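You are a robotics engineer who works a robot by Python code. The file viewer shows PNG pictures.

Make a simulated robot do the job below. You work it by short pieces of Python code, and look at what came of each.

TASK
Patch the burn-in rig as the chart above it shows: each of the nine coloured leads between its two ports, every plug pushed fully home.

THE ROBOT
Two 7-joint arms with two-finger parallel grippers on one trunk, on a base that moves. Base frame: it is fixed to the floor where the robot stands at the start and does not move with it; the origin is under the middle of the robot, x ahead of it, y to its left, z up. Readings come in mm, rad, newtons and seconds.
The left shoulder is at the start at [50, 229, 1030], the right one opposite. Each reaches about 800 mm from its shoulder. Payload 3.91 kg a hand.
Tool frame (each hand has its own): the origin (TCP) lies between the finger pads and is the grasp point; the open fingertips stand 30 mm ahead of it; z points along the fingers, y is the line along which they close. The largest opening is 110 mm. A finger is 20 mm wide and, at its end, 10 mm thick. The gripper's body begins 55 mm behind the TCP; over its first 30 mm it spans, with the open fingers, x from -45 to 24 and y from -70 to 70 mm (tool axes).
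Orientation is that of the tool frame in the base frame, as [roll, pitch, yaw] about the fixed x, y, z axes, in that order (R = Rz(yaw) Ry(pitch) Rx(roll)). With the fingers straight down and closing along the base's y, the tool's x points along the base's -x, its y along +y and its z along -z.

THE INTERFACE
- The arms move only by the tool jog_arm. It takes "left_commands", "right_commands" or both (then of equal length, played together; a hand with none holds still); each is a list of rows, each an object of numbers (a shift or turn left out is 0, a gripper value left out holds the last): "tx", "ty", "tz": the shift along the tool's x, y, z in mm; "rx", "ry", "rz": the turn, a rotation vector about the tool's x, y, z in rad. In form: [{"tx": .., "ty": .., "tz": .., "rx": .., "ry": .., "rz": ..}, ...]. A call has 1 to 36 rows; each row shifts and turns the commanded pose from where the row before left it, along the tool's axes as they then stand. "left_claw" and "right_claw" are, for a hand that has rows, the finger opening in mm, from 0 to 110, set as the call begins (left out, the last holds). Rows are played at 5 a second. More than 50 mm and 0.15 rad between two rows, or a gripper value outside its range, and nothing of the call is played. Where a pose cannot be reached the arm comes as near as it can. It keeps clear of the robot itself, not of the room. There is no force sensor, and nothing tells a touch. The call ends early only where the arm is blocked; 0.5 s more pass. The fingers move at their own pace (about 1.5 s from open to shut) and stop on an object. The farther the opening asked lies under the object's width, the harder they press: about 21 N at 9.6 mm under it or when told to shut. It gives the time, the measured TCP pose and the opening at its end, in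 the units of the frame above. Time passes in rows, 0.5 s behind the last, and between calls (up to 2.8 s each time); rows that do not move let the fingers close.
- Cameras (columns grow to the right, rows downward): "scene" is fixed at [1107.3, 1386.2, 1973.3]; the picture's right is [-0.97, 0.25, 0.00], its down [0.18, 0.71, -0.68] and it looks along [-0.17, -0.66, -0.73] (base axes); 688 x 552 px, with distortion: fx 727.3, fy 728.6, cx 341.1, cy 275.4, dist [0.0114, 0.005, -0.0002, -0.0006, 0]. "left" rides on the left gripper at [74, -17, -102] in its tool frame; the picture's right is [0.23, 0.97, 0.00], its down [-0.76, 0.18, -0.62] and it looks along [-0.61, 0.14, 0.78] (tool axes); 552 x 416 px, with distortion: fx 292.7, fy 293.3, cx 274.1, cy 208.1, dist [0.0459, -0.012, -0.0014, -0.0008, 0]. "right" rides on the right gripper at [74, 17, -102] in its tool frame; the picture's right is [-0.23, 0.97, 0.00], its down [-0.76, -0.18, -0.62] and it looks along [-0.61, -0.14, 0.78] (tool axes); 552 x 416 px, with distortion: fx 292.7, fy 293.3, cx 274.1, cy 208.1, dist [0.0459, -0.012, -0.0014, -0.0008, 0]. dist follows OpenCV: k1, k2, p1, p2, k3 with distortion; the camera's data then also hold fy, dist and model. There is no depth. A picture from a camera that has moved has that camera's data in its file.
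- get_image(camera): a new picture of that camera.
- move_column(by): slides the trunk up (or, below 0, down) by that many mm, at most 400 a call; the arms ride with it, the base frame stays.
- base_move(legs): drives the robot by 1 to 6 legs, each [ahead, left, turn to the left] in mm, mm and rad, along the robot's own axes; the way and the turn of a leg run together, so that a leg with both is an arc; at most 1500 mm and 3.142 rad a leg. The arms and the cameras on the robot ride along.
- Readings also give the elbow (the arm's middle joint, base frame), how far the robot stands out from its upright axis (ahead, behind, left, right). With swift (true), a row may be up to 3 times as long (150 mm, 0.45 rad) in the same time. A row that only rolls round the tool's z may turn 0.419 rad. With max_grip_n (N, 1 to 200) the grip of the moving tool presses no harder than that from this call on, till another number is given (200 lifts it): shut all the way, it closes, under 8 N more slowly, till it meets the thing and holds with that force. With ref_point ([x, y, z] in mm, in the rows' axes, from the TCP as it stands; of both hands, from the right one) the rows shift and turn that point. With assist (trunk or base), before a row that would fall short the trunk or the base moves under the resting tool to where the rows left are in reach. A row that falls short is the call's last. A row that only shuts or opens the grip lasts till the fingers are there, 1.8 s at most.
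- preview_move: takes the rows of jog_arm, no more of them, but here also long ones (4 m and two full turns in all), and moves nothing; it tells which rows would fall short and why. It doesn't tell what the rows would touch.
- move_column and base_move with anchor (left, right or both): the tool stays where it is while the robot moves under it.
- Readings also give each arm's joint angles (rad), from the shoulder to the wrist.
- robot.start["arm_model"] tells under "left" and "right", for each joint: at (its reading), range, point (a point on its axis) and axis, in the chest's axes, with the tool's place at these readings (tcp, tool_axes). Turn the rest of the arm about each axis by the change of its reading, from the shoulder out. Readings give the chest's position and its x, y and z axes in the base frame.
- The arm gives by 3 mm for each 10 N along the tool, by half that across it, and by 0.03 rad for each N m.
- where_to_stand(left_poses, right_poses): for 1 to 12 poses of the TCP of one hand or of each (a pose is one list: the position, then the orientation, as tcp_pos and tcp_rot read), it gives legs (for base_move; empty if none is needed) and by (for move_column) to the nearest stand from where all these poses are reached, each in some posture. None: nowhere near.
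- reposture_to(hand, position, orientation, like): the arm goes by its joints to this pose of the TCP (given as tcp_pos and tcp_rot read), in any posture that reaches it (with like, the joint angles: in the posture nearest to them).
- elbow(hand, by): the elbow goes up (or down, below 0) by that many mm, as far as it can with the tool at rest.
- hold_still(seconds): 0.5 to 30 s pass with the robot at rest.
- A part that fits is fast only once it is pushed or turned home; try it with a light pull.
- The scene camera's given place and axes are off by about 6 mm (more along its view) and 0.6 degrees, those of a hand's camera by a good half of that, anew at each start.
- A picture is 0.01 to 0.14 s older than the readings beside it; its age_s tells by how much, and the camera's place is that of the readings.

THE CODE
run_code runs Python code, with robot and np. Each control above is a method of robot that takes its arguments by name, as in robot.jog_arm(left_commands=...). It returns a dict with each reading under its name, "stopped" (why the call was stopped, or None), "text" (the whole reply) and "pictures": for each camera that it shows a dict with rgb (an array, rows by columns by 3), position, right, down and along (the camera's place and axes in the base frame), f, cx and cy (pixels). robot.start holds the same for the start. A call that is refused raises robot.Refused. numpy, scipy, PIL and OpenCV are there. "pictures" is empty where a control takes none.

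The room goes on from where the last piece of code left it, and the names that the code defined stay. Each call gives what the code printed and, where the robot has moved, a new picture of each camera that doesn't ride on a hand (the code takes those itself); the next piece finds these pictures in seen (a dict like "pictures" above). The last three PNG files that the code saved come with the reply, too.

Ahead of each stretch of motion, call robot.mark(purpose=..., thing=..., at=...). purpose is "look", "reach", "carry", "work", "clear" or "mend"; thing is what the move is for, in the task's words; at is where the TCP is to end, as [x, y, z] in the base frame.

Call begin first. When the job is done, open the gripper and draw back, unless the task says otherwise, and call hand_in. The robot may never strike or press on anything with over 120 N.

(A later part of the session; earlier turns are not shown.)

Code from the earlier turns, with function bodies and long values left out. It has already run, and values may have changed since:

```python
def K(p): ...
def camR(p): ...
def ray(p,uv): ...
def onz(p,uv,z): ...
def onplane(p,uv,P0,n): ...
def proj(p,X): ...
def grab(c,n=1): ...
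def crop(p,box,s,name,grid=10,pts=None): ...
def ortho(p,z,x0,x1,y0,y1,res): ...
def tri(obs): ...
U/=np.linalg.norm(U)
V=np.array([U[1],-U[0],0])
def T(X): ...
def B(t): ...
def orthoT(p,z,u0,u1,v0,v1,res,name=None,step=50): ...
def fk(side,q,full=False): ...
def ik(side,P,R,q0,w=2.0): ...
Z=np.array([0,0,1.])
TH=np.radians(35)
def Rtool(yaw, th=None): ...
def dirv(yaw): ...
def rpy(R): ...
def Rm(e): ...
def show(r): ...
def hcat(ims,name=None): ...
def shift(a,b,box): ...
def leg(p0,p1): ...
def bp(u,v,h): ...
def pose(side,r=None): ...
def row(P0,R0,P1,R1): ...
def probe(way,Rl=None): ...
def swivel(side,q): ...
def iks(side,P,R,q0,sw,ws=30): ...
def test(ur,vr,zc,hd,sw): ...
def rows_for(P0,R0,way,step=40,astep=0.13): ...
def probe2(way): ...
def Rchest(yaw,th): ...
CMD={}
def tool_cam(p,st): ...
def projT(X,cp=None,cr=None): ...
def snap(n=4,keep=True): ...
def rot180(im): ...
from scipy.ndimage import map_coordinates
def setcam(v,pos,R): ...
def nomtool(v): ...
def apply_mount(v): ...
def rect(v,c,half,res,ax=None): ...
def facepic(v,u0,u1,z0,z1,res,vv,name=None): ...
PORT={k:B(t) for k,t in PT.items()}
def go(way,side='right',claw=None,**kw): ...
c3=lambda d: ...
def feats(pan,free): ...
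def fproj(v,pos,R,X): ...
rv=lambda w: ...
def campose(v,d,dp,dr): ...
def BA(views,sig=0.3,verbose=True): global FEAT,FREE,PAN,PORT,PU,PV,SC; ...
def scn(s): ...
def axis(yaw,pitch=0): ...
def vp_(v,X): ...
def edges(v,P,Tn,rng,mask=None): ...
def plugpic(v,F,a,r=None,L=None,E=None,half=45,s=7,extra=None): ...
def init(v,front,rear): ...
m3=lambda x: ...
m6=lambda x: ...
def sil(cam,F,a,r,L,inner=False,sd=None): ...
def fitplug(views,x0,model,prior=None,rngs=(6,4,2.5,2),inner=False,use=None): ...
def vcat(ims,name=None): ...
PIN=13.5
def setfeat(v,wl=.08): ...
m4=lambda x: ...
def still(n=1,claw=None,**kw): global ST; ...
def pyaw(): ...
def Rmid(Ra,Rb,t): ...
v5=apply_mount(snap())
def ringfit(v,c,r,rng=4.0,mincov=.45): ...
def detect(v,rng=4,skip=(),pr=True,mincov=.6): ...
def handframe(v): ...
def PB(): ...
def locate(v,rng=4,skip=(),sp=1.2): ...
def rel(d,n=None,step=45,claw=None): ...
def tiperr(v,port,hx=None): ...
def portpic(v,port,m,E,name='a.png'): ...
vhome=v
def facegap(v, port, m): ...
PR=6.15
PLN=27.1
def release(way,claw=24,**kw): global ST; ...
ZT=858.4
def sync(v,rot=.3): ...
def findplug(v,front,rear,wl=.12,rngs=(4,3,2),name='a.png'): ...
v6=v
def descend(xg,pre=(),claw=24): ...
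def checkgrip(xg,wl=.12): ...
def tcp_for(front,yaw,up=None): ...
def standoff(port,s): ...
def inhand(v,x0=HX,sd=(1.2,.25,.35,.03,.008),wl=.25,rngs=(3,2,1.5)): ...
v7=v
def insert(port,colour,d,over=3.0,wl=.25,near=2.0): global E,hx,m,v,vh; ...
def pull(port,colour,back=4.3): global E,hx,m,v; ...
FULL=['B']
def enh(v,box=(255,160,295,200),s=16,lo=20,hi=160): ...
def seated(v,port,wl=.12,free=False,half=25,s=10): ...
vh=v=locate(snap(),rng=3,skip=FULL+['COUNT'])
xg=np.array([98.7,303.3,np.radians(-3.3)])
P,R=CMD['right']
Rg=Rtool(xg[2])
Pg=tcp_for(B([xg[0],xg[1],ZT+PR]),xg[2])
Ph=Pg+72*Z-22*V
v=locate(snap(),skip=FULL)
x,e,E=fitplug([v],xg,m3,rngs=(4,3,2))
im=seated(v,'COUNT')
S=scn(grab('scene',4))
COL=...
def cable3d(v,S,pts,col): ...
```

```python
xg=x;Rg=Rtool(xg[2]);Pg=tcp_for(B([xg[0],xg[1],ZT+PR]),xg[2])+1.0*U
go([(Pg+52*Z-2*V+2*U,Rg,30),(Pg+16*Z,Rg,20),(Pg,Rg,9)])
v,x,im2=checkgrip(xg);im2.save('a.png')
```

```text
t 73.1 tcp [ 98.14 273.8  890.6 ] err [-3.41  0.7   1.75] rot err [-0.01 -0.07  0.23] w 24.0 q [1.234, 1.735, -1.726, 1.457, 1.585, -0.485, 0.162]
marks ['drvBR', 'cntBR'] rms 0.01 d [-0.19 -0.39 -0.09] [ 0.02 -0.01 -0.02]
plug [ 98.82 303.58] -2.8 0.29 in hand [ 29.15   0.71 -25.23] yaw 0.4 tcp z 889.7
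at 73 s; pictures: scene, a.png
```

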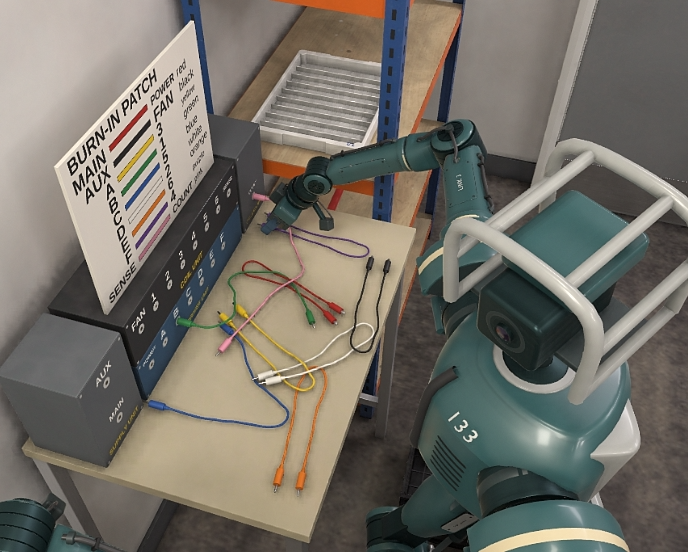

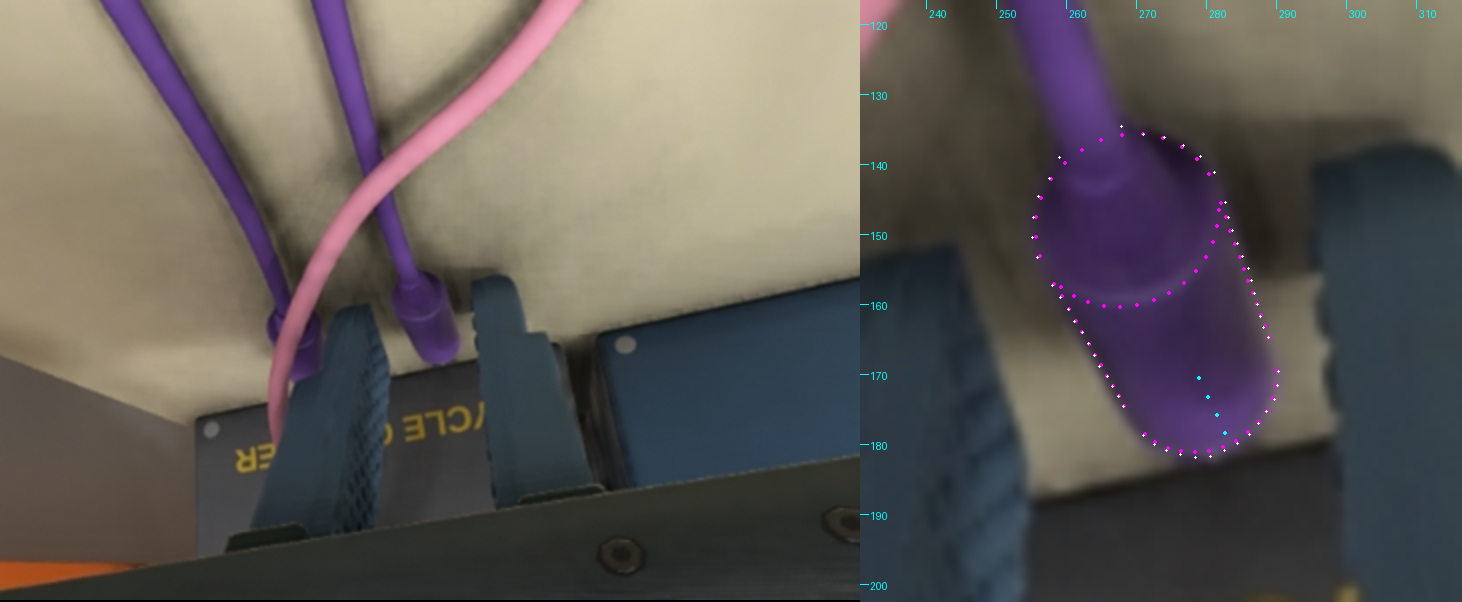

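```python
AH=30.8
def standoff(port,s): return np.array(PORT[port]-(PIN+s+29.8)*PV+25.2*Z)
still(1,claw=0)
P,R=CMD['right'];Ri=Rtool(pyaw());Pi=standoff('F',9)
robot.mark(purpose="carry",thing="purple lead, to port F",at=list(Pi))
go([(P+25*Z+12*U-4*V,R,25),(B([190,262,942]),Ri),(Pi-20*PV,Ri),(Pi,Ri,11)],step=32)
v=locate(snap(),skip=FULL+['F']);d,hx,E,m=tiperr(v,'F');portpic(v,'F',m,E)
S=scn(grab('scene',4));orthoT(S,ZT+4,-30,780,-40,380,0.55,'b.png')
```

```text
t 73.9 w 11.5 None
t 76.2 tcp [230.17 283.88 945.5 ] err [-4.63  0.5   1.49] rot err [-0.12 -0.14  0.21] w 11.5 q [1.234, 1.702, -1.506, 1.826, 1.157, -0.78, 0.688]
marks ['D', 'E', 'drvTR', 'drvBR', 'cntBL'] rms 0.12 d [ 0.83 -0.16 -0.66] [-0.02  0.03 -0.14]
in hand [ 28.17  -0.24 -24.83] [0.2  0.06] 0.23 | tip-port [-3.05 -9.7   1.41] axis deg [0.01 0.41]
at 76 s; pictures: scene, a.png, b.png
```

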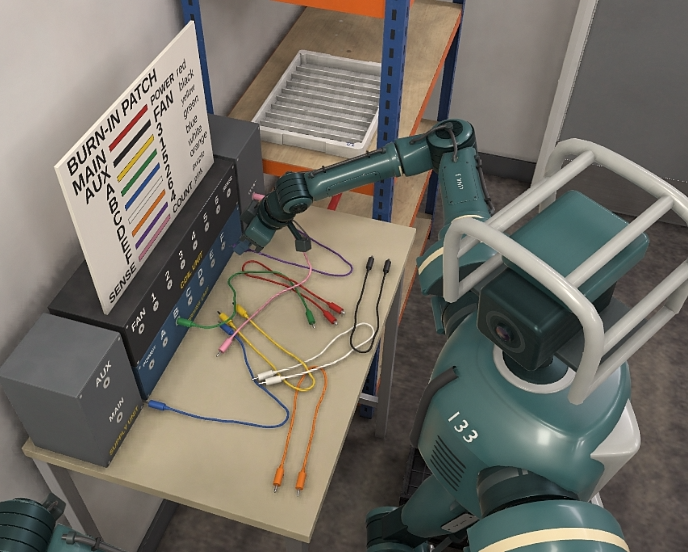

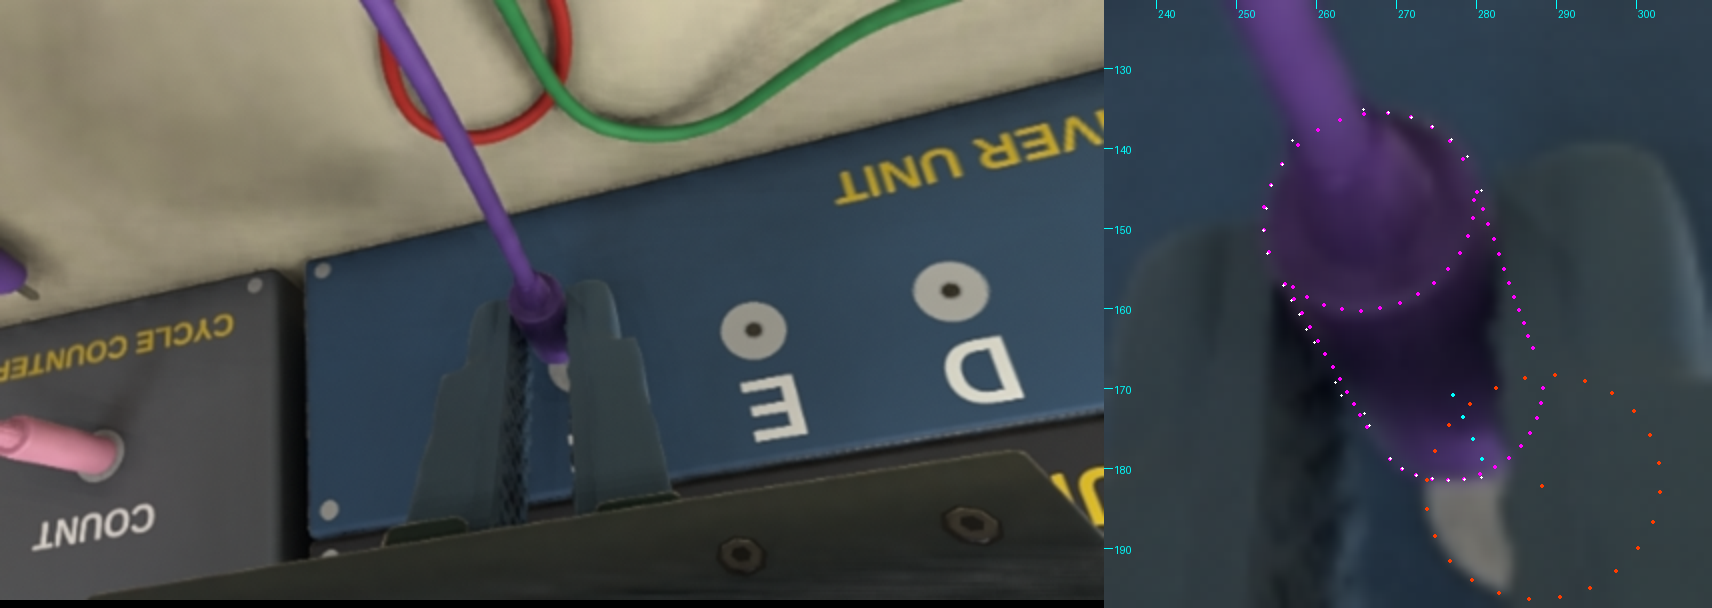

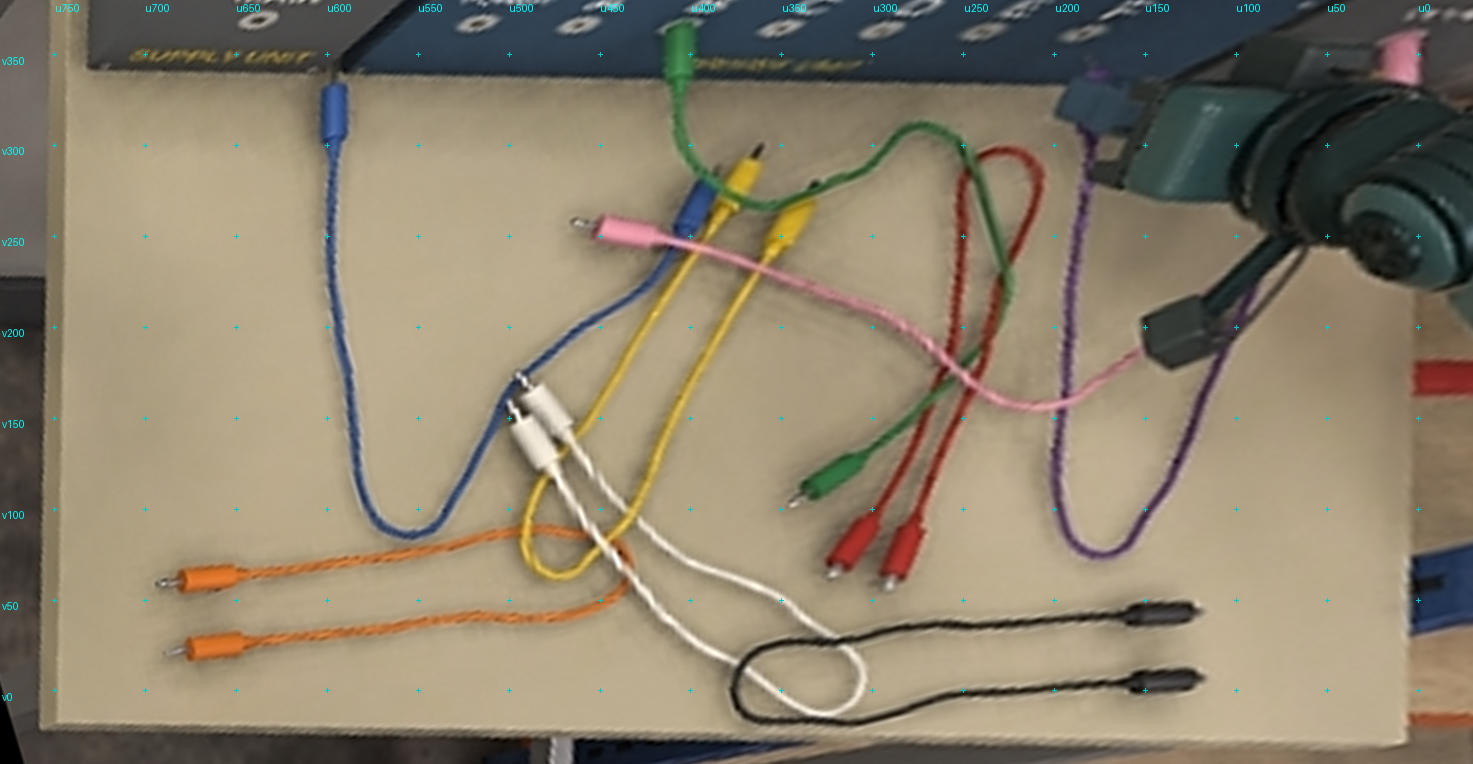

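```python
HX=(30.,-.25,-25.3,0,0,0)
def inhand(v,x0=None,sd=(3,.25,.12,.03,.008,.15),wl=.25,rngs=(3,2,1.5)):
    H=handframe(v);setfeat(v,wl);x0=HX if x0 is None or len(x0)<6 else x0
    def model(x):
        a=H@np.array([np.cos(x[3])*np.cos(x[4]),np.sin(x[4]),np.sin(x[3])]);g=v['P']+H@np.array([x[0]-18,x[1],x[2]])
        return g+18*a,a,PR+x[5],PLN
    def use(P,tag):
        uv=vp_(v,P);edge=283.3+np.maximum(uv[:,1]-150,0)*.035
        return (uv[:,0]<edge-2.5)
    x,e,E=fitplug([v],x0,model,prior=lambda y:(y-np.array(HX))/np.array(sd)*3,rngs=rngs,inner=False,use=use)
    return x,e,E,model(x)
WL=.25
def tiperr(v,port,hx=None):
    x,e,E,m=inhand(v,hx,wl=WL)
    F,a=m[:2];d=(F+PIN*a-PORT[port])@PB()
    print('in hand',x[:3],np.degrees(x[3:5]),round(x[5],2),round(e,2),'| tip-port',d,'axis deg',np.degrees((a@PB())[[0,2]]))
    return d,x,E,m
for q,pt in ((vhome,'B'),(vh,'COUNT')):
    d_,_,_,m_=tiperr(q,pt);facegap(q,pt,m_)
d,hx,E,m=tiperr(v,'F')
def insert(port,colour,d,over=6.3,near=2.0):
    global v,hx,E,m,vh,LAG
    robot.mark(purpose="work",thing=f"{colour} plug into port {port.lstrip('p')}",at=list(tcp_for(PORT[port],pyaw())))
    def meas():
        global v,hx,E,m
        v=locate(snap(),rng=3,skip=FULL+[port]);d,hx,E,m=tiperr(v,port,hx);return d
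    if np.hypot(d[0],d[2])>.5 or d[1]<-12:
        if rel([-d[0],max(0,-near-d[1]),-d[2]],step=12) is None: return False
        d=meas()
        if np.hypot(d[0],d[2])>1.2:
            rel([-d[0],max(0,-1.5-d[1]),-d[2]]);d=meas()
            if np.hypot(d[0],d[2])>1.2: print('not aligned');return False
    P,R=CMD['right'];Pa=P+PB()@np.array([-d[0],max(0,-d[1]-.3),-d[2]]);Pm=Pa+PV*(min(-d[1],.3)+6.)
    go([(Pa,R,6),(Pm,R,3.5)])
    d=meas()
    if d[1]<2.5: print('did not enter');portpic(v,port,m,E);return False
    go([(Pm+PV*(PIN-6+over),R,5)])
    d=meas();vh=v;g=facegap(v,port,m);LAG=PIN+over-d[1];print('lag',round(LAG,1));portpic(v,port,m,E)
    return d[1]>PIN-.6 and g<0
ok=insert('F','purple',d);print(ok)
```

```text
in hand [ 31.34  -0.31 -25.29] [-0.04  0.15] 0.25 0.13 | tip-port [-0.13 14.78 -0.69] axis deg [ 0.32 -0.22]
gap 0.17 side -0.04 range bias -1.59
in hand [ 29.44  -0.22 -25.3 ] [0.39 0.03] 0.29 0.09 | tip-port [ 0.01 13.77 -0.02] axis deg [ 0.19 -0.28]
gap -0.38 side -0.05 range bias 0.12
in hand [ 29.39  -0.27 -25.3 ] [-0.64  0.05] 0.27 0.11 | tip-port [-3.09 -8.49  0.49] axis deg [-0.   -0.42]
t 76.9 tcp [233.16 290.72 943.5 ] err [-4.63  0.81 -0.02] rot err [-0.12 -0.14  0.21] w 11.5 q [1.232, 1.677, -1.503, 1.806, 1.152, -0.785, 0.693]
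marks ['D', 'E', 'drvTR', 'drvBR', 'cntBL'] rms 0.12 d [-0.15 -0.08 -0.53] [-0.05  0.06 -0.21]
in hand [ 29.51  -0.26 -25.3 ] [-0.56  0.01] 0.3 0.11 | tip-port [ 0.78 -1.8  -0.91] axis deg [-0.   -0.36]
t 77.8 tcp [232.81 296.09 944.4 ] err [-4.09 -1.61 -0.02] rot err [0.14 0.17 0.2 ] w 11.5 q [1.234, 1.658, -1.494, 1.775, 1.175, -0.794, 0.667]
marks ['D', 'E', 'drvTR', 'drvBR', 'cntBL'] rms 0.13 d [-0.38 -0.23 -0.4 ] [-0.02 -0.02 -0.15]
in hand [ 29.54  -0.27 -25.3 ] [-1.09 -0.01] 0.35 0.13 | tip-port [-0.53  4.44 -1.07] axis deg [-0.02 -1.25]
t 78.7 tcp [233.98 307.43 944.4 ] err [-2.72 -4.06 -0.02] rot err [0.48 0.71 0.2 ] w 11.5 q [1.236, 1.621, -1.482, 1.724, 1.199, -0.812, 0.635]
marks ['D', 'E', 'drvTR', 'drvBR', 'cntBL'] rms 0.14 d [ 1.44 -0.12 -0.65] [ 0.01 -0.06 -0.1 ]
in hand [ 29.22  -0.24 -25.3 ] [-0.11 -0.05] 0.33 0.14 | tip-port [-0.19 14.47 -0.91] axis deg [-0.09 -0.84]
gap 0.56 side 0.02 range bias -1.7
lag 5.3
False
at 79 s; pictures: scene, a.png
```

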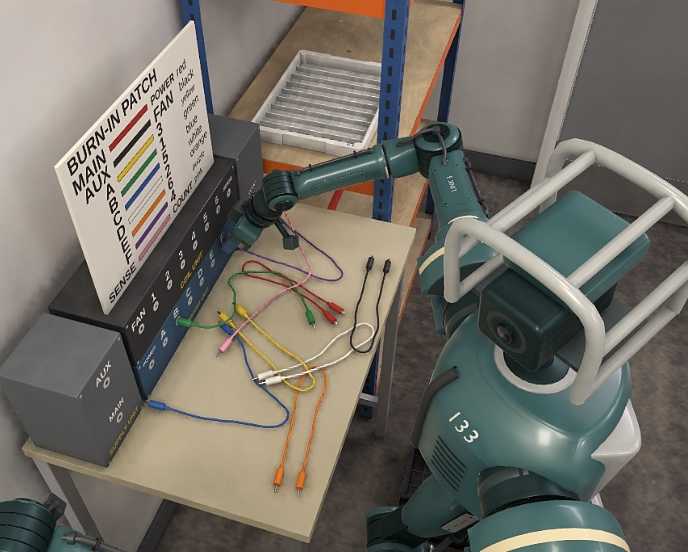

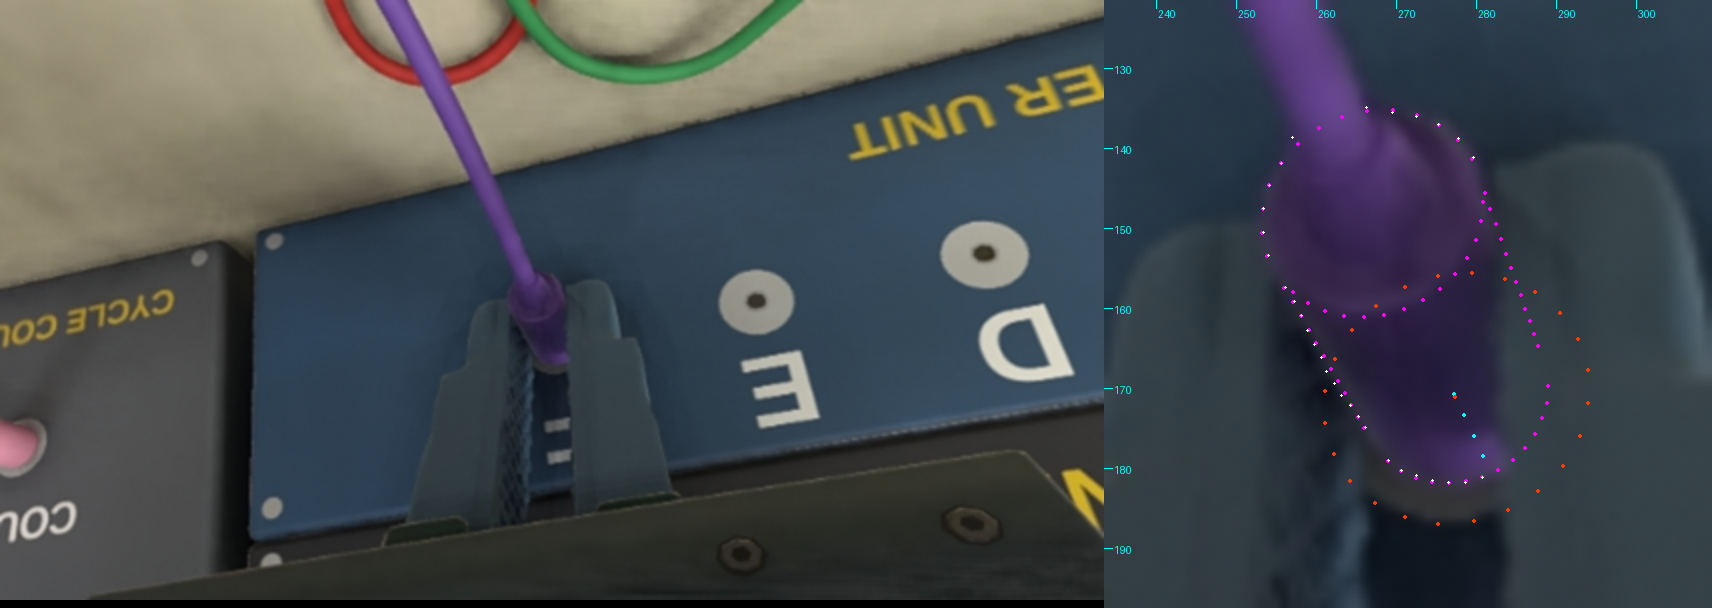

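```python
def pressmore(port,by=2.):
    global v,vh,hx,E,m,LAG
    a=vh;ua=vp_(a,PORT[port])[0];da=tiperr(a,port,hx)[0]
    rel([0,by,0]);vh=v=locate(snap(),rng=3,skip=FULL+[port]);d,hx,E,m=tiperr(v,port,hx);facegap(v,port,m)
    LAG+=by-(d[1]-da[1]);print('advanced',round(d[1]-da[1],2),'px',vp_(v,PORT[port])[0]-ua,'lag',round(LAG,1));return d[1]-da[1]
adv=pressmore('F')
```

```text
in hand [ 29.22  -0.24 -25.3 ] [-0.1  -0.06] 0.33 0.14 | tip-port [-0.19 14.47 -0.91] axis deg [-0.09 -0.84]
t 79.2 tcp [234.   307.65 944.4 ] err [-2.67 -5.84 -0.02] rot err [0.6  0.9  0.25] w 11.5 q [1.236, 1.616, -1.48, 1.719, 1.206, -0.815, 0.63]
marks ['D', 'E', 'drvTR', 'drvBR', 'cntBL'] rms 0.13 d [ 0.25 -0.06 -1.36] [-0.02 -0.05 -0.16]
in hand [ 29.13  -0.24 -25.3 ] [ 0.27 -0.06] 0.35 0.13 | tip-port [-0.16 14.47 -0.88] axis deg [-0.1  -0.66]
gap 0.58 side 0.05 range bias -1.73
advanced -0.0 px [-0.06  0.18] lag 7.3
at 79 s; pictures: scene
```

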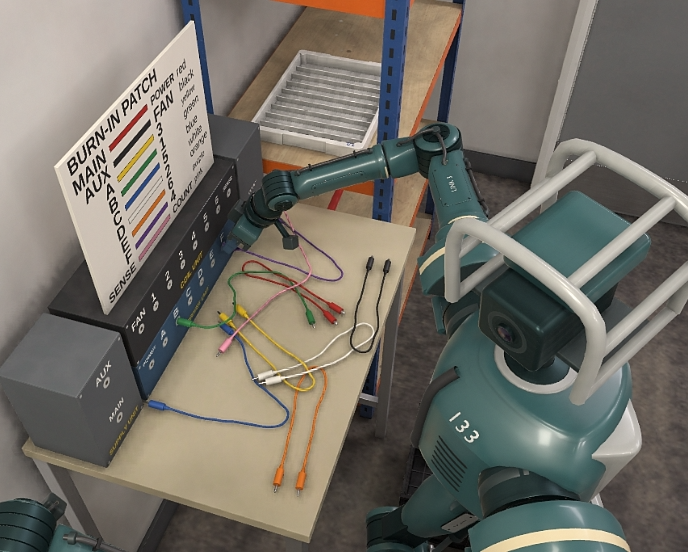

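```python
HX=(29.7,-.25,-25.0,0,0,.25)
def pull(port,colour,back=None):
    global v,hx,E,m
    back=LAG+1.8 if back is None else back
    d0=tiperr(vh,port,hx)[0]
    robot.mark(purpose="work",thing=f"{colour} plug in port {port.lstrip('p')}, light pull",at=list(CMD['right'][0]-back*PV))
    rel([0,-back,0],step=10)
    v=locate(snap(),rng=3,skip=FULL+[port]);d,hx,E,m=tiperr(v,port,hx);print('plug moved',round(d[1]-d0[1],2),'cmd-actual',(CMD['right'][0]-v['P'])@PB())
    portpic(v,port,m,E);ok=d[1]-d0[1]>-.7
    if ok and port not in FULL: FULL.append(port)
    return ok
print(pull('F','purple'))
S=scn(grab('scene',6))
def sceneplug(S,fu,fv,yaw,wl=.15):
    setfeat(S,wl);x,e,E=fitplug([S],[fu,fv,np.radians(yaw)],m3,rngs=(2.5,2,1.5));print('scene plug',x[:2],round(np.degrees(x[2]),1),round(e,2));return x,plugpic(S,*m3(x),E=E[0],half=20,s=12)
xs,im=sceneplug(S,451,254,82);im.save('b.png')
```

```text
in hand [ 28.51  -0.2  -25.  ] [ 0.33 -0.07] 0.28 0.16 | tip-port [-0.13 13.85 -0.54] axis deg [-0.11 -0.6 ]
t 79.8 tcp [234.13 307.1  944.  ] err [-2.67  2.74 -0.42] rot err [-0.09 -0.09  0.1 ] w 11.5 q [1.229, 1.634, -1.484, 1.744, 1.173, -0.792, 0.661]
marks ['D', 'E', 'drvTR', 'drvBR', 'cntBL'] rms 0.12 d [0.34 0.78 0.63] [-0.02 -0.05 -0.09]
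in hand [ 28.56  -0.24 -25.  ] [-0.19 -0.01] 0.27 0.11 | tip-port [-0.1  13.94 -0.43] axis deg [-0.14  0.02]
plug moved 0.09 cmd-actual [ 2.1  -3.13  1.09]
True
scene plug [448.79 254.25] 79.5 0.17
at 80 s; pictures: scene, a.png, b.png
```

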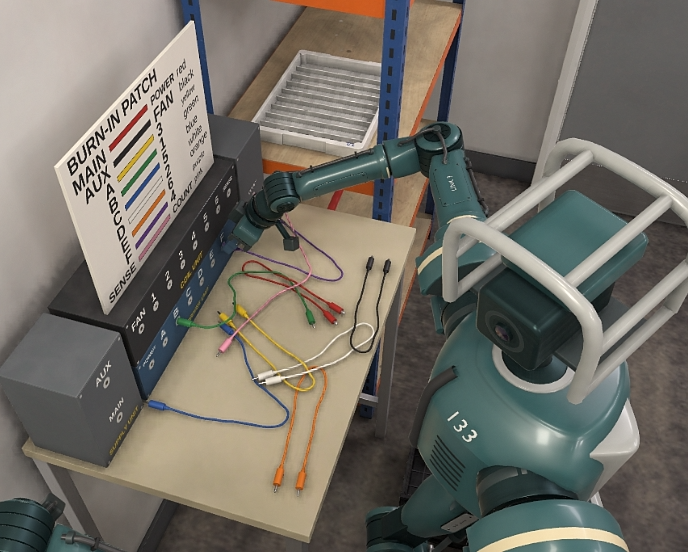

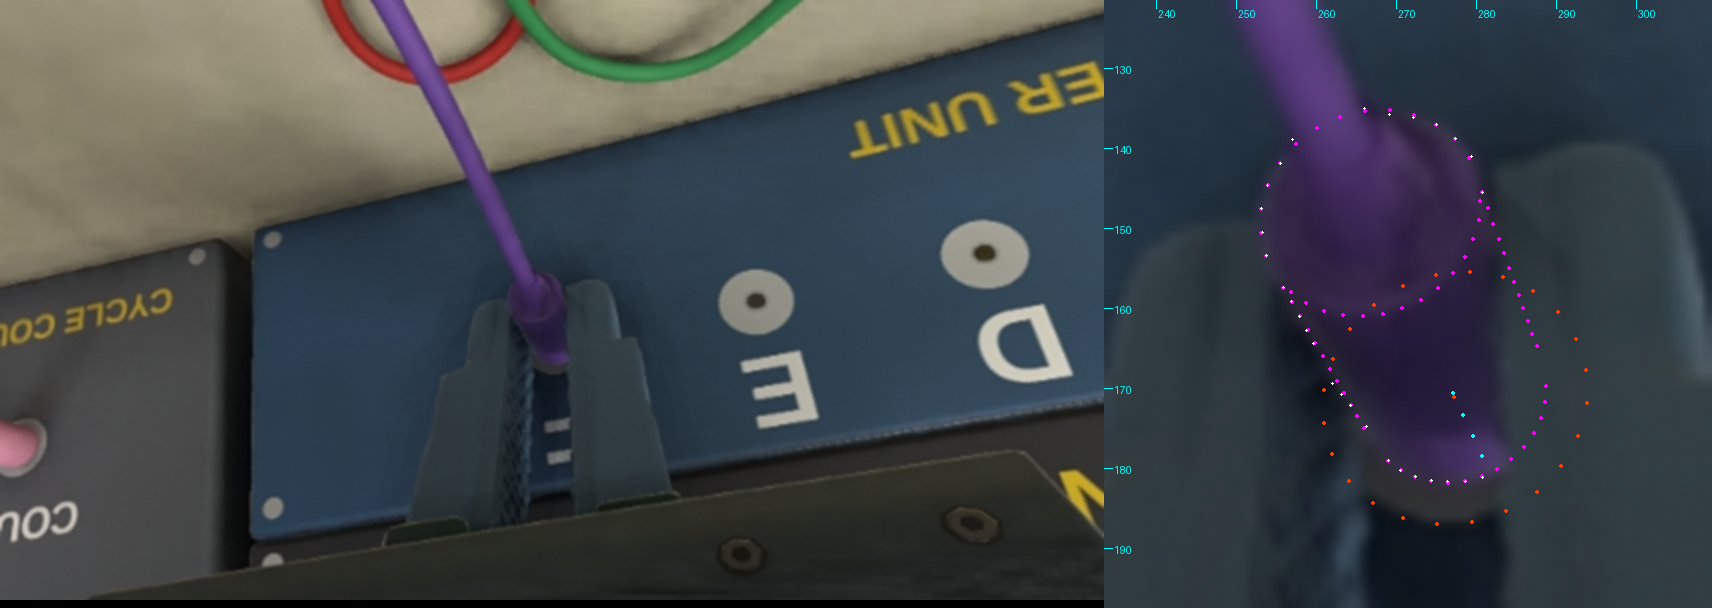

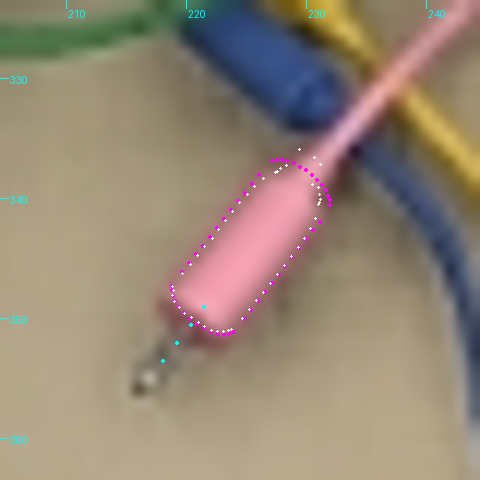

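```python
print(cable3d(v5,S,[(258,130),(240,107),(200,85),(160,73),(120,66),(80,62),(45,68),(31,100),(27,128),(48,152)],'green'))
print(cable3d(v,S,[(400,2),(380,17),(355,31),(325,38),(295,30),(272,15)],'green'))
print(cable3d(v6,S,[(262,202),(254,200),(205,193),(190,193),(184,198),(193,205)],'green'))
crop(S,(170,230,350,400),8,'a.png')
```

```text
[[430.39 337.74 859.96  67.55]
 [442.93 240.55 909.85  70.08]
 [421.9  255.38 882.75  69.54]
 [406.95 248.   878.22  70.88]
 [380.62 256.6  859.42  81.79]
 [400.43 214.27 900.84  75.82]
 [392.16 210.72 903.86  83.14]
 [402.51 199.52 925.75  89.24]
 [409.32 193.94 938.27  82.05]
 [316.97 279.72 881.35  47.44]]
[[299.75 294.56 875.51  49.85]
 [293.24 300.99 873.48  52.15]
 [276.84 280.9  896.13  47.1 ]
 [269.77 307.38 869.85  49.45]
 [256.71 305.34 862.53  47.03]
 [247.66 294.53 862.29  47.94]]
[[448.66 299.2  920.46  36.27]
 [447.22 291.34 918.84  40.4 ]
 [415.52 259.31 904.43  38.31]
 [393.69 254.55 897.07  45.08]
 [385.5  251.74 899.76  41.73]
 [411.53 248.63 916.    48.95]]
at 80 s; pictures: a.png
```

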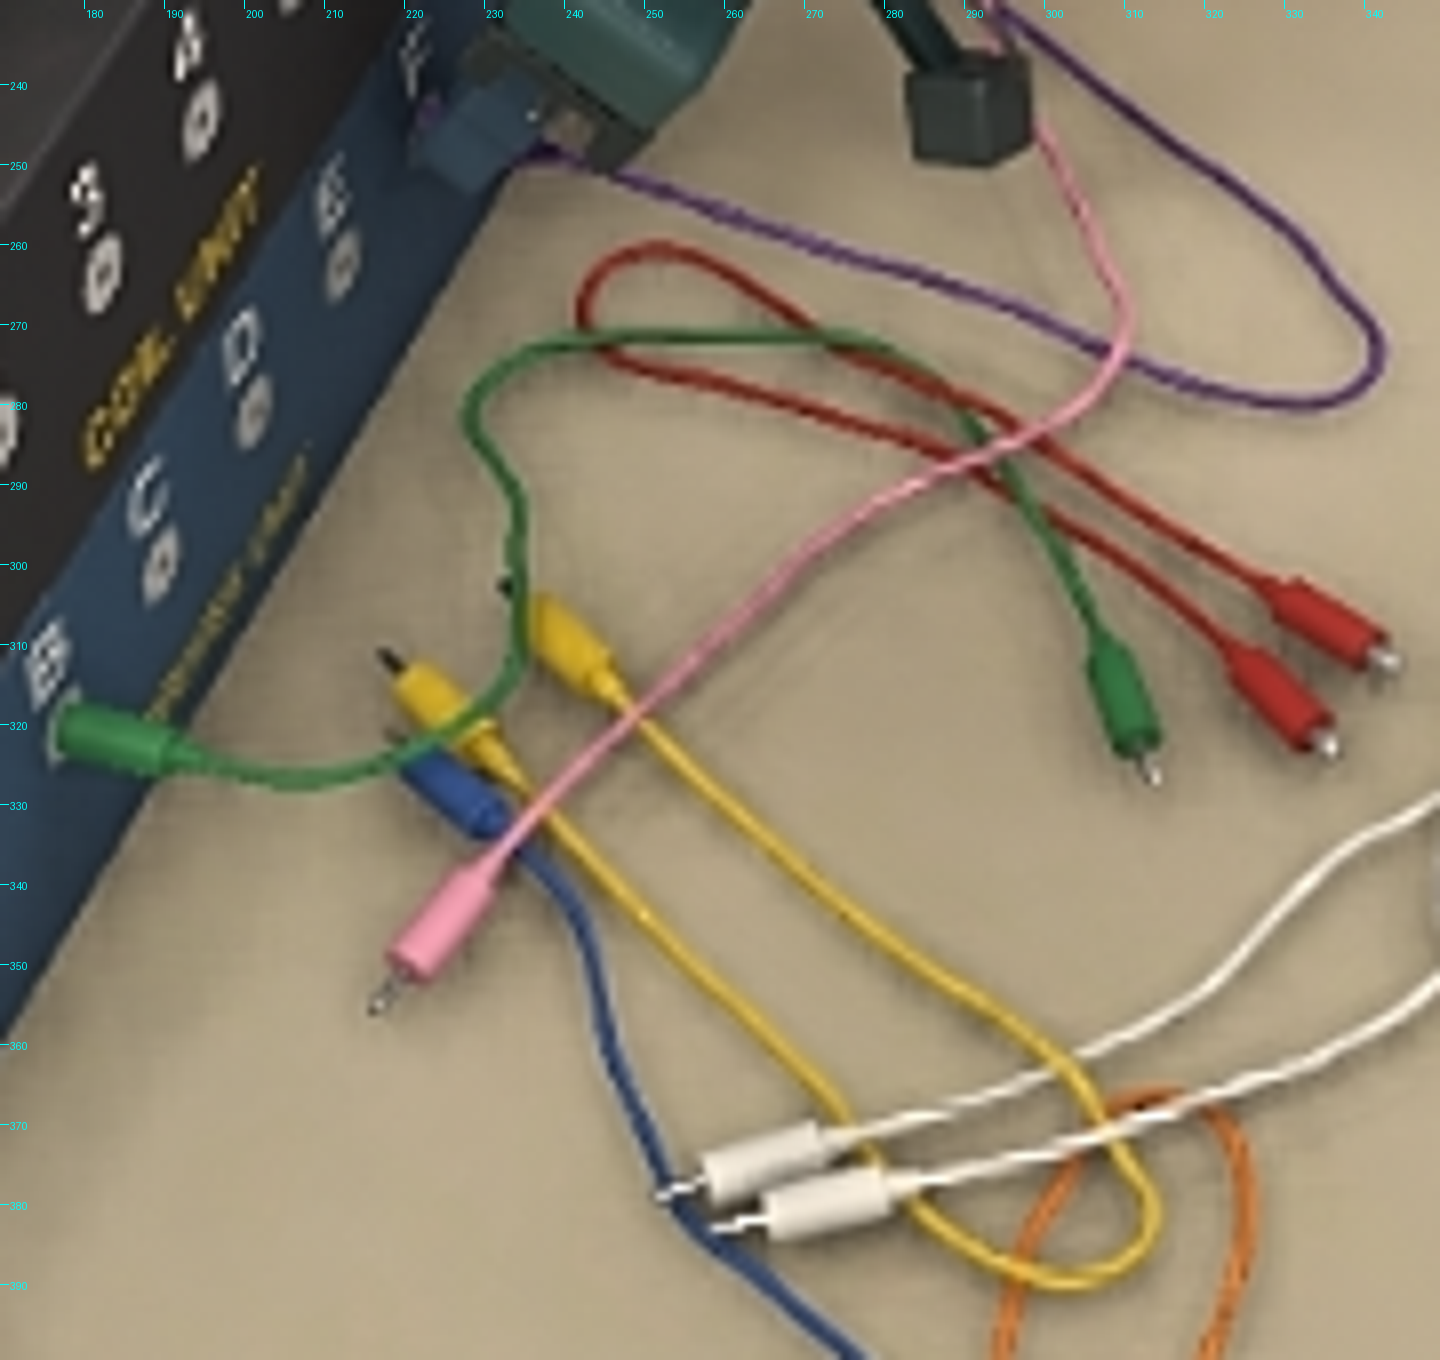

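```python
xg=xs;P,R=CMD['right'];Rg=Rtool(xg[2]);Pg=tcp_for(B([xg[0],xg[1],ZT+PR]),xg[2])
side=np.cross(Z,dirv(xg[2]))
Ph=Pg-58*Rg[:,2]+26*side
robot.mark(purpose="reach",thing="pink lead's loose plug",at=list(Pg))
release([(P-36*R[:,2]+2*PV,R,18),(B([320,228,968]),Rmid(R,Rg,.6)),(Ph,Rg)])
v=locate(snap(),skip=FULL);sync(v)
setfeat(v,.12);x,e,E=fitplug([v],xg,m3,rngs=(5,3,2));print(x,e)
vcat([crop(v,(0,0,552,300),2.5,None,grid=20),hcat([plugpic(v,*m3(x),E=E[0],half=25,s=10)])],'a.png')
```

```text
t 83.8 tcp [387.66 216.6  935.7 ] err [-2.89 -0.38 -0.66] w 23.5 q [1.264, 1.56, -1.518, 1.81, 2.039, -0.941, -1.026]
marks ['C', 'MAIN'] rms 0.01 d [-1.47  1.45 -0.15] [-0.15  0.09 -0.02]
sync [-2.8   1.41 -0.64] [0.07 0.03 0.15]
[454.38 256.36   1.34] 0.29186920510550113
at 84 s; pictures: scene, a.png
```

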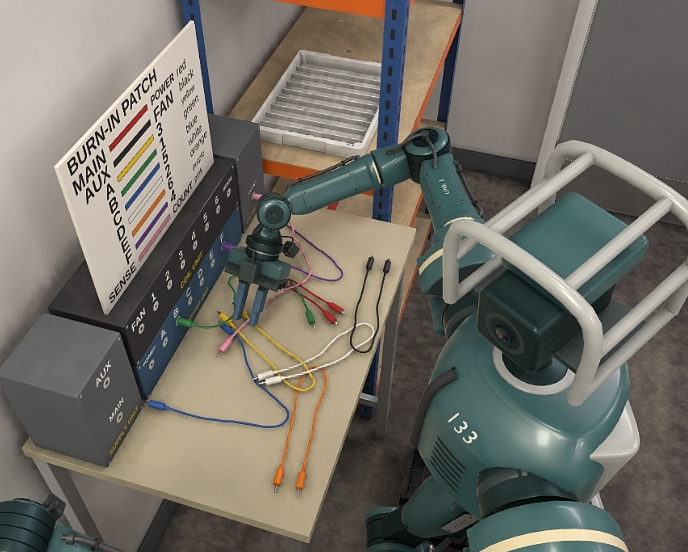

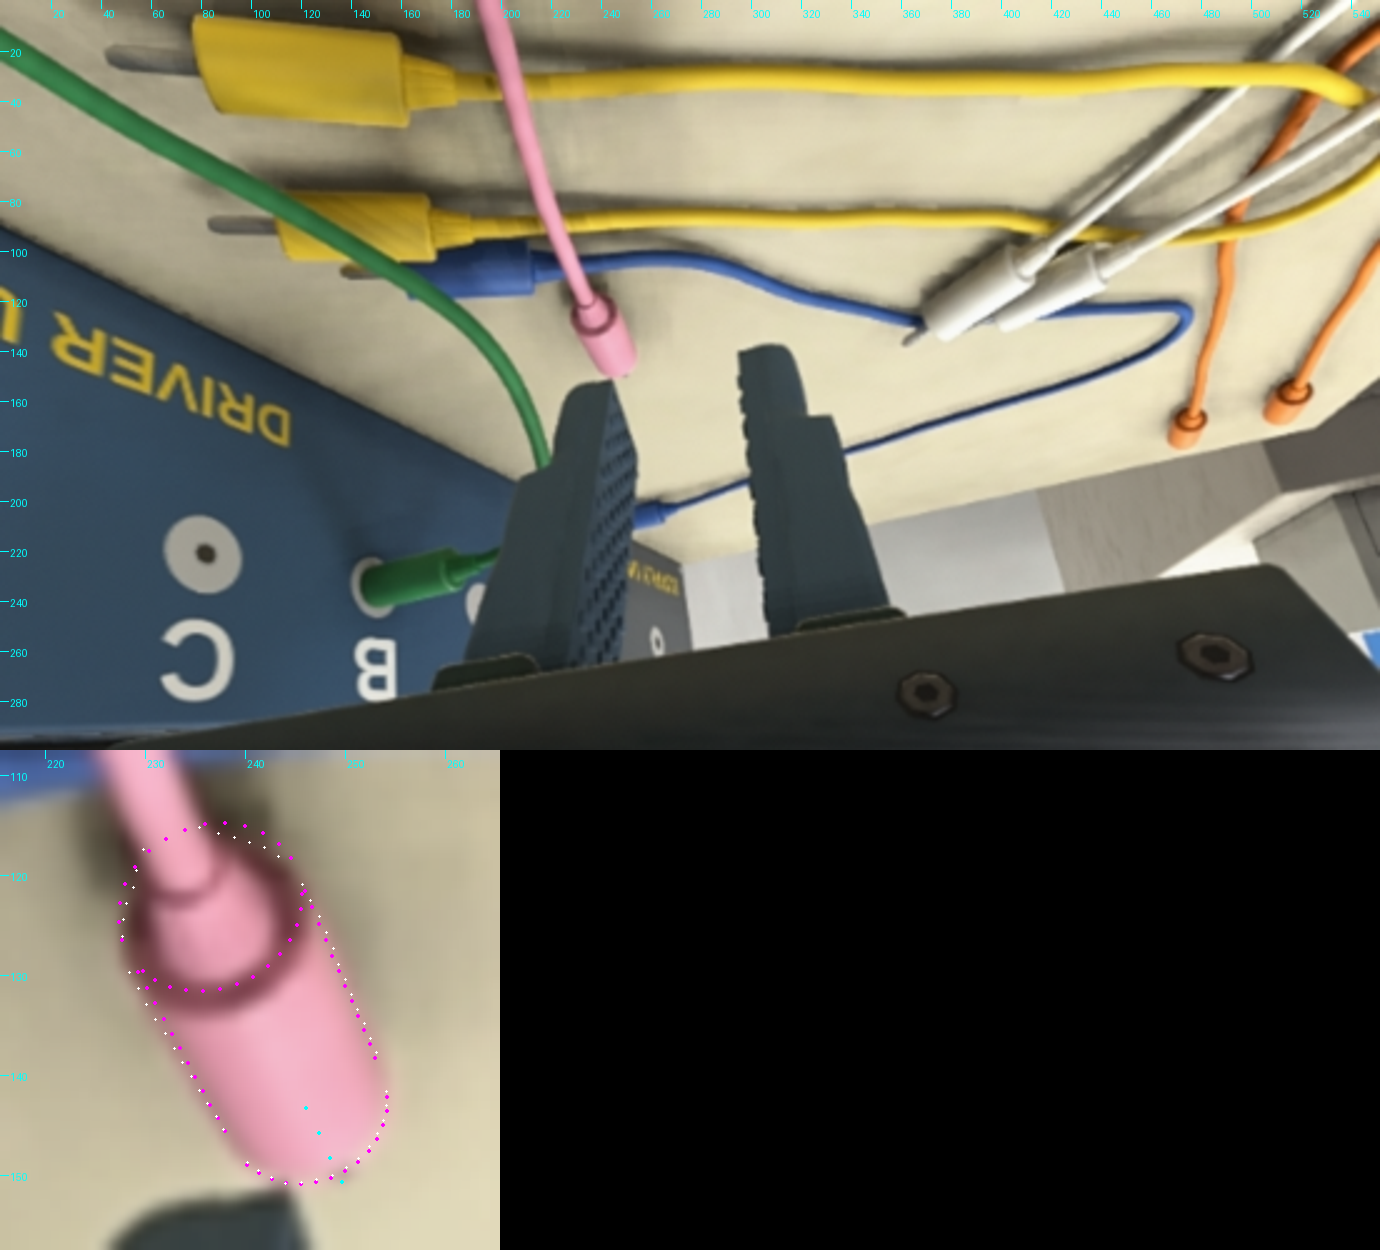

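```python
mp=lambda x:(B([x[0],x[1],ZT+PR+max(0,x[3])*PLN]),axis(x[2],x[3]),PR+.1,PLN)
def fit4(v,x,wl=.12,rngs=(4,3,2),inner=False):
    setfeat(v,wl);x=np.r_[x[:3],x[3] if len(x)>3 else -1e-3]
    x,e,E=fitplug([v],x,mp,prior=lambda y:[y[3]/.03],rngs=rngs,inner=inner);print('plug',x[:2],np.degrees(x[2:]),round(e,2));return x,E
x,E=fit4(v,x,wl=.2)
hcat([plugpic(v,*mp(x),E=E[0],half=25,s=12),seated(v,'B',half=35,s=9)],'a.png')
print(cable3d(v,S,[(60,57),(110,83),(160,110),(190,135),(207,160),(216,182)],'green'))
```

```text
plug [453.52 256.07] [76.2  -4.87] 0.06
B gap [ 0.19 -0.02 -0.05] 0.2
[[333.62 273.11 882.86  48.63]
 [302.41 212.38 942.33  52.65]
 [391.88 280.   865.91  39.16]
 [380.67 253.43 896.69  42.24]
 [408.41 262.32 895.64  39.55]
 [421.55 265.31 904.14  38.83]]
at 84 s; pictures: a.png
```

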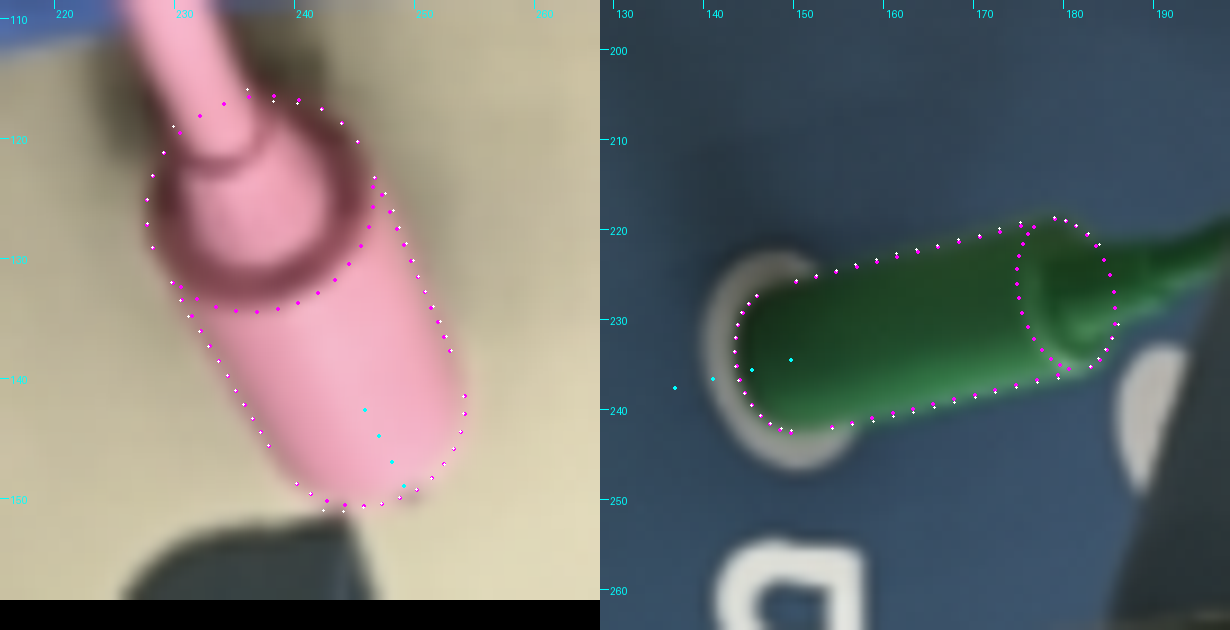

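```python
AH=30.6
def grasp_pose(x):
    F,a=mp(x)[:2];R=Rtool(x[2],TH+x[3]);zc=ZT-(R@np.array([10,0,30.]))[2]+.85
    up=np.cross(a,np.cross(Z,dirv(x[2])));s=(zc-(F-AH*a)[2])/up[2]
    return F-AH*a+s*up-.7*Z,R,-s
xg=x;Pg,Rg,hz=grasp_pose(xg);print(T(Pg),hz);side=np.cross(Z,dirv(xg[2]))
def checkgrip(xg,wl=.15):
    v=locate(snap(),skip=FULL);H=handframe(v)
    x,E=fit4(v,xg,wl);F,a=mp(x)[:2];r_=(F-v['P'])@H
    print('in hand',r_,'yaw,pitch',np.degrees((a@H)[1:]),'tcp z',round(v['P'][2],1),'cmd',round(CMD['right'][0][2],1))
    return v,x,hcat([crop(v,(60,0,490,300),2,None,grid=0),plugpic(v,*mp(x),E=E[0],half=43,s=7)])
go([(Pg-24*Rg[:,2]+22*side,Rg,20),(Pg-20*Rg[:,2]+1*side,Rg,12),(Pg,Rg,10)])
v,x,im2=checkgrip(xg);im2.save('a.png')
```

```text
[425.82 249.27 889.52] -23.152935620083085
t 85.6 tcp [424.83 246.65 891.8 ] err [-0.99 -2.61  2.28] rot err [ 0.18 -0.07  0.27] w 23.2 q [1.23, 1.363, -1.562, 1.712, 1.854, -0.86, -0.827]
marks ['drvBL'] rms 0.02 d [-0.6   0.83 -0.56] [-0.02  0.02 -0.04]
plug [454.41 255.9 ] [76.32 -3.6 ] 0.27
in hand [ 32.16  -1.11 -23.62] yaw,pitch [0.01 1.02] tcp z 890.7 cmd 889.5
at 86 s; pictures: scene, a.png
```

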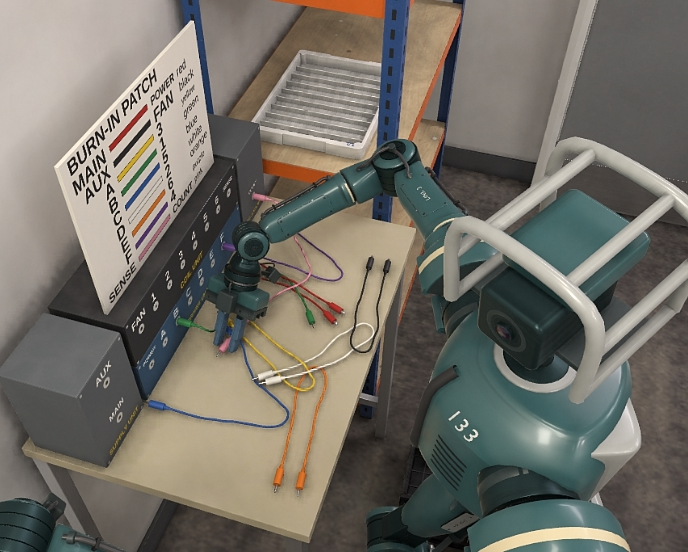

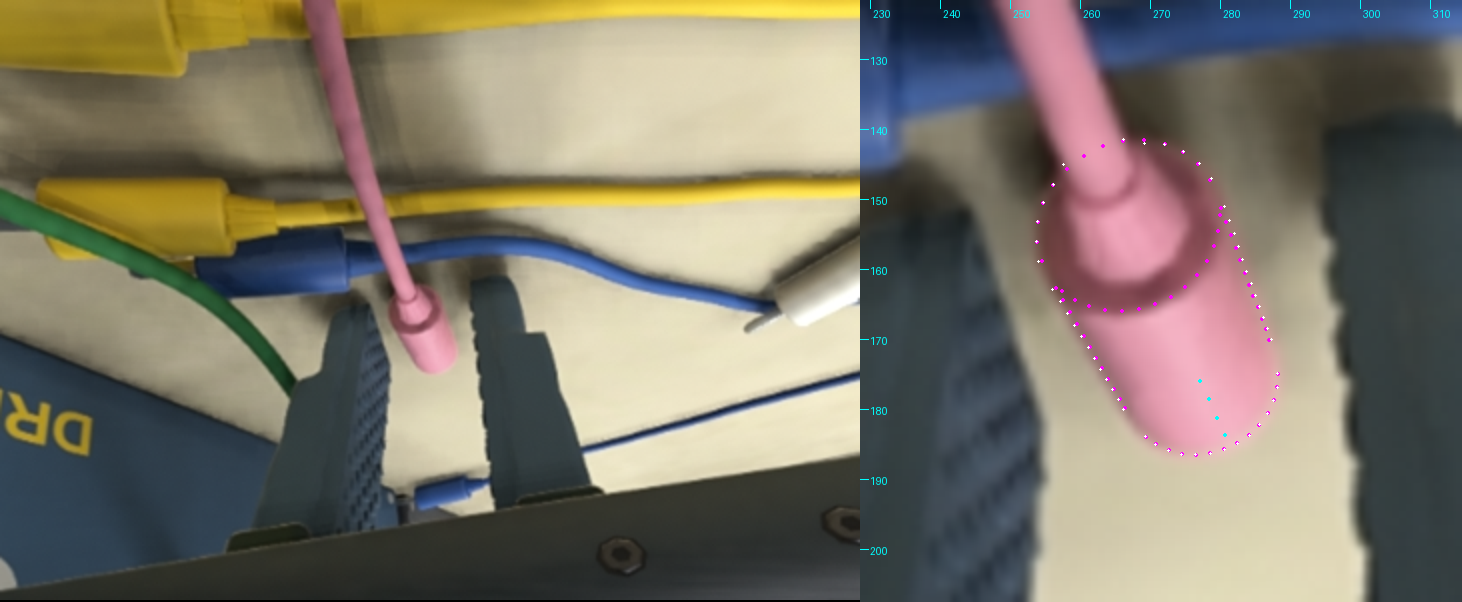

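```python
still(1,claw=0)
HX=(31.5,-.25,-23.6,0,0,.24)
def standoff(port,s): return np.array(PORT[port]-(PIN+s+HX[0])*PV-HX[2]*Z)
P,R=CMD['right'];Ri=Rtool(pyaw());Pi=standoff('SENSE',10)
robot.mark(purpose="carry",thing="pink lead, to port SENSE",at=list(Pi))
go([(P+35*Z-14*V-8*U,R,25),(B([335,200,995]),Rmid(R,Ri,.35)),(B([225,212,1036]),Rmid(R,Ri,.8)),(Pi-28*PV,Ri),(Pi,Ri,14)],step=35)
v=locate(snap(),skip=FULL+['SENSE']);d,hx,E,m=tiperr(v,'SENSE');portpic(v,'SENSE',m,E)
S=scn(grab('scene',4));orthoT(S,ZT+4,-30,780,-40,380,0.55,'b.png')
```

```text
t 86.4 w 11.6 None
t 90.0 tcp [ 181.48  279.11 1043.8 ] err [-0.45 -0.8   1.39] rot err [-0.19  0.11 -0.09] w 11.6 q [1.379, 1.794, -1.333, 1.758, 1.403, -1.04, 0.38]
marks ['E', 'p5', 'p6', 'drvTR', 'cntBL', 'cntBR'] rms 0.11 d [ 0.99 -0.77  0.46] [-0.03  0.02  0.  ]
in hand [ 31.21  -0.35 -23.59] [-0.27  0.19] 0.34 0.1 | tip-port [  1.17 -10.25   0.95] axis deg [-0.06 -0.29]
at 90 s; pictures: scene, a.png, b.png
```

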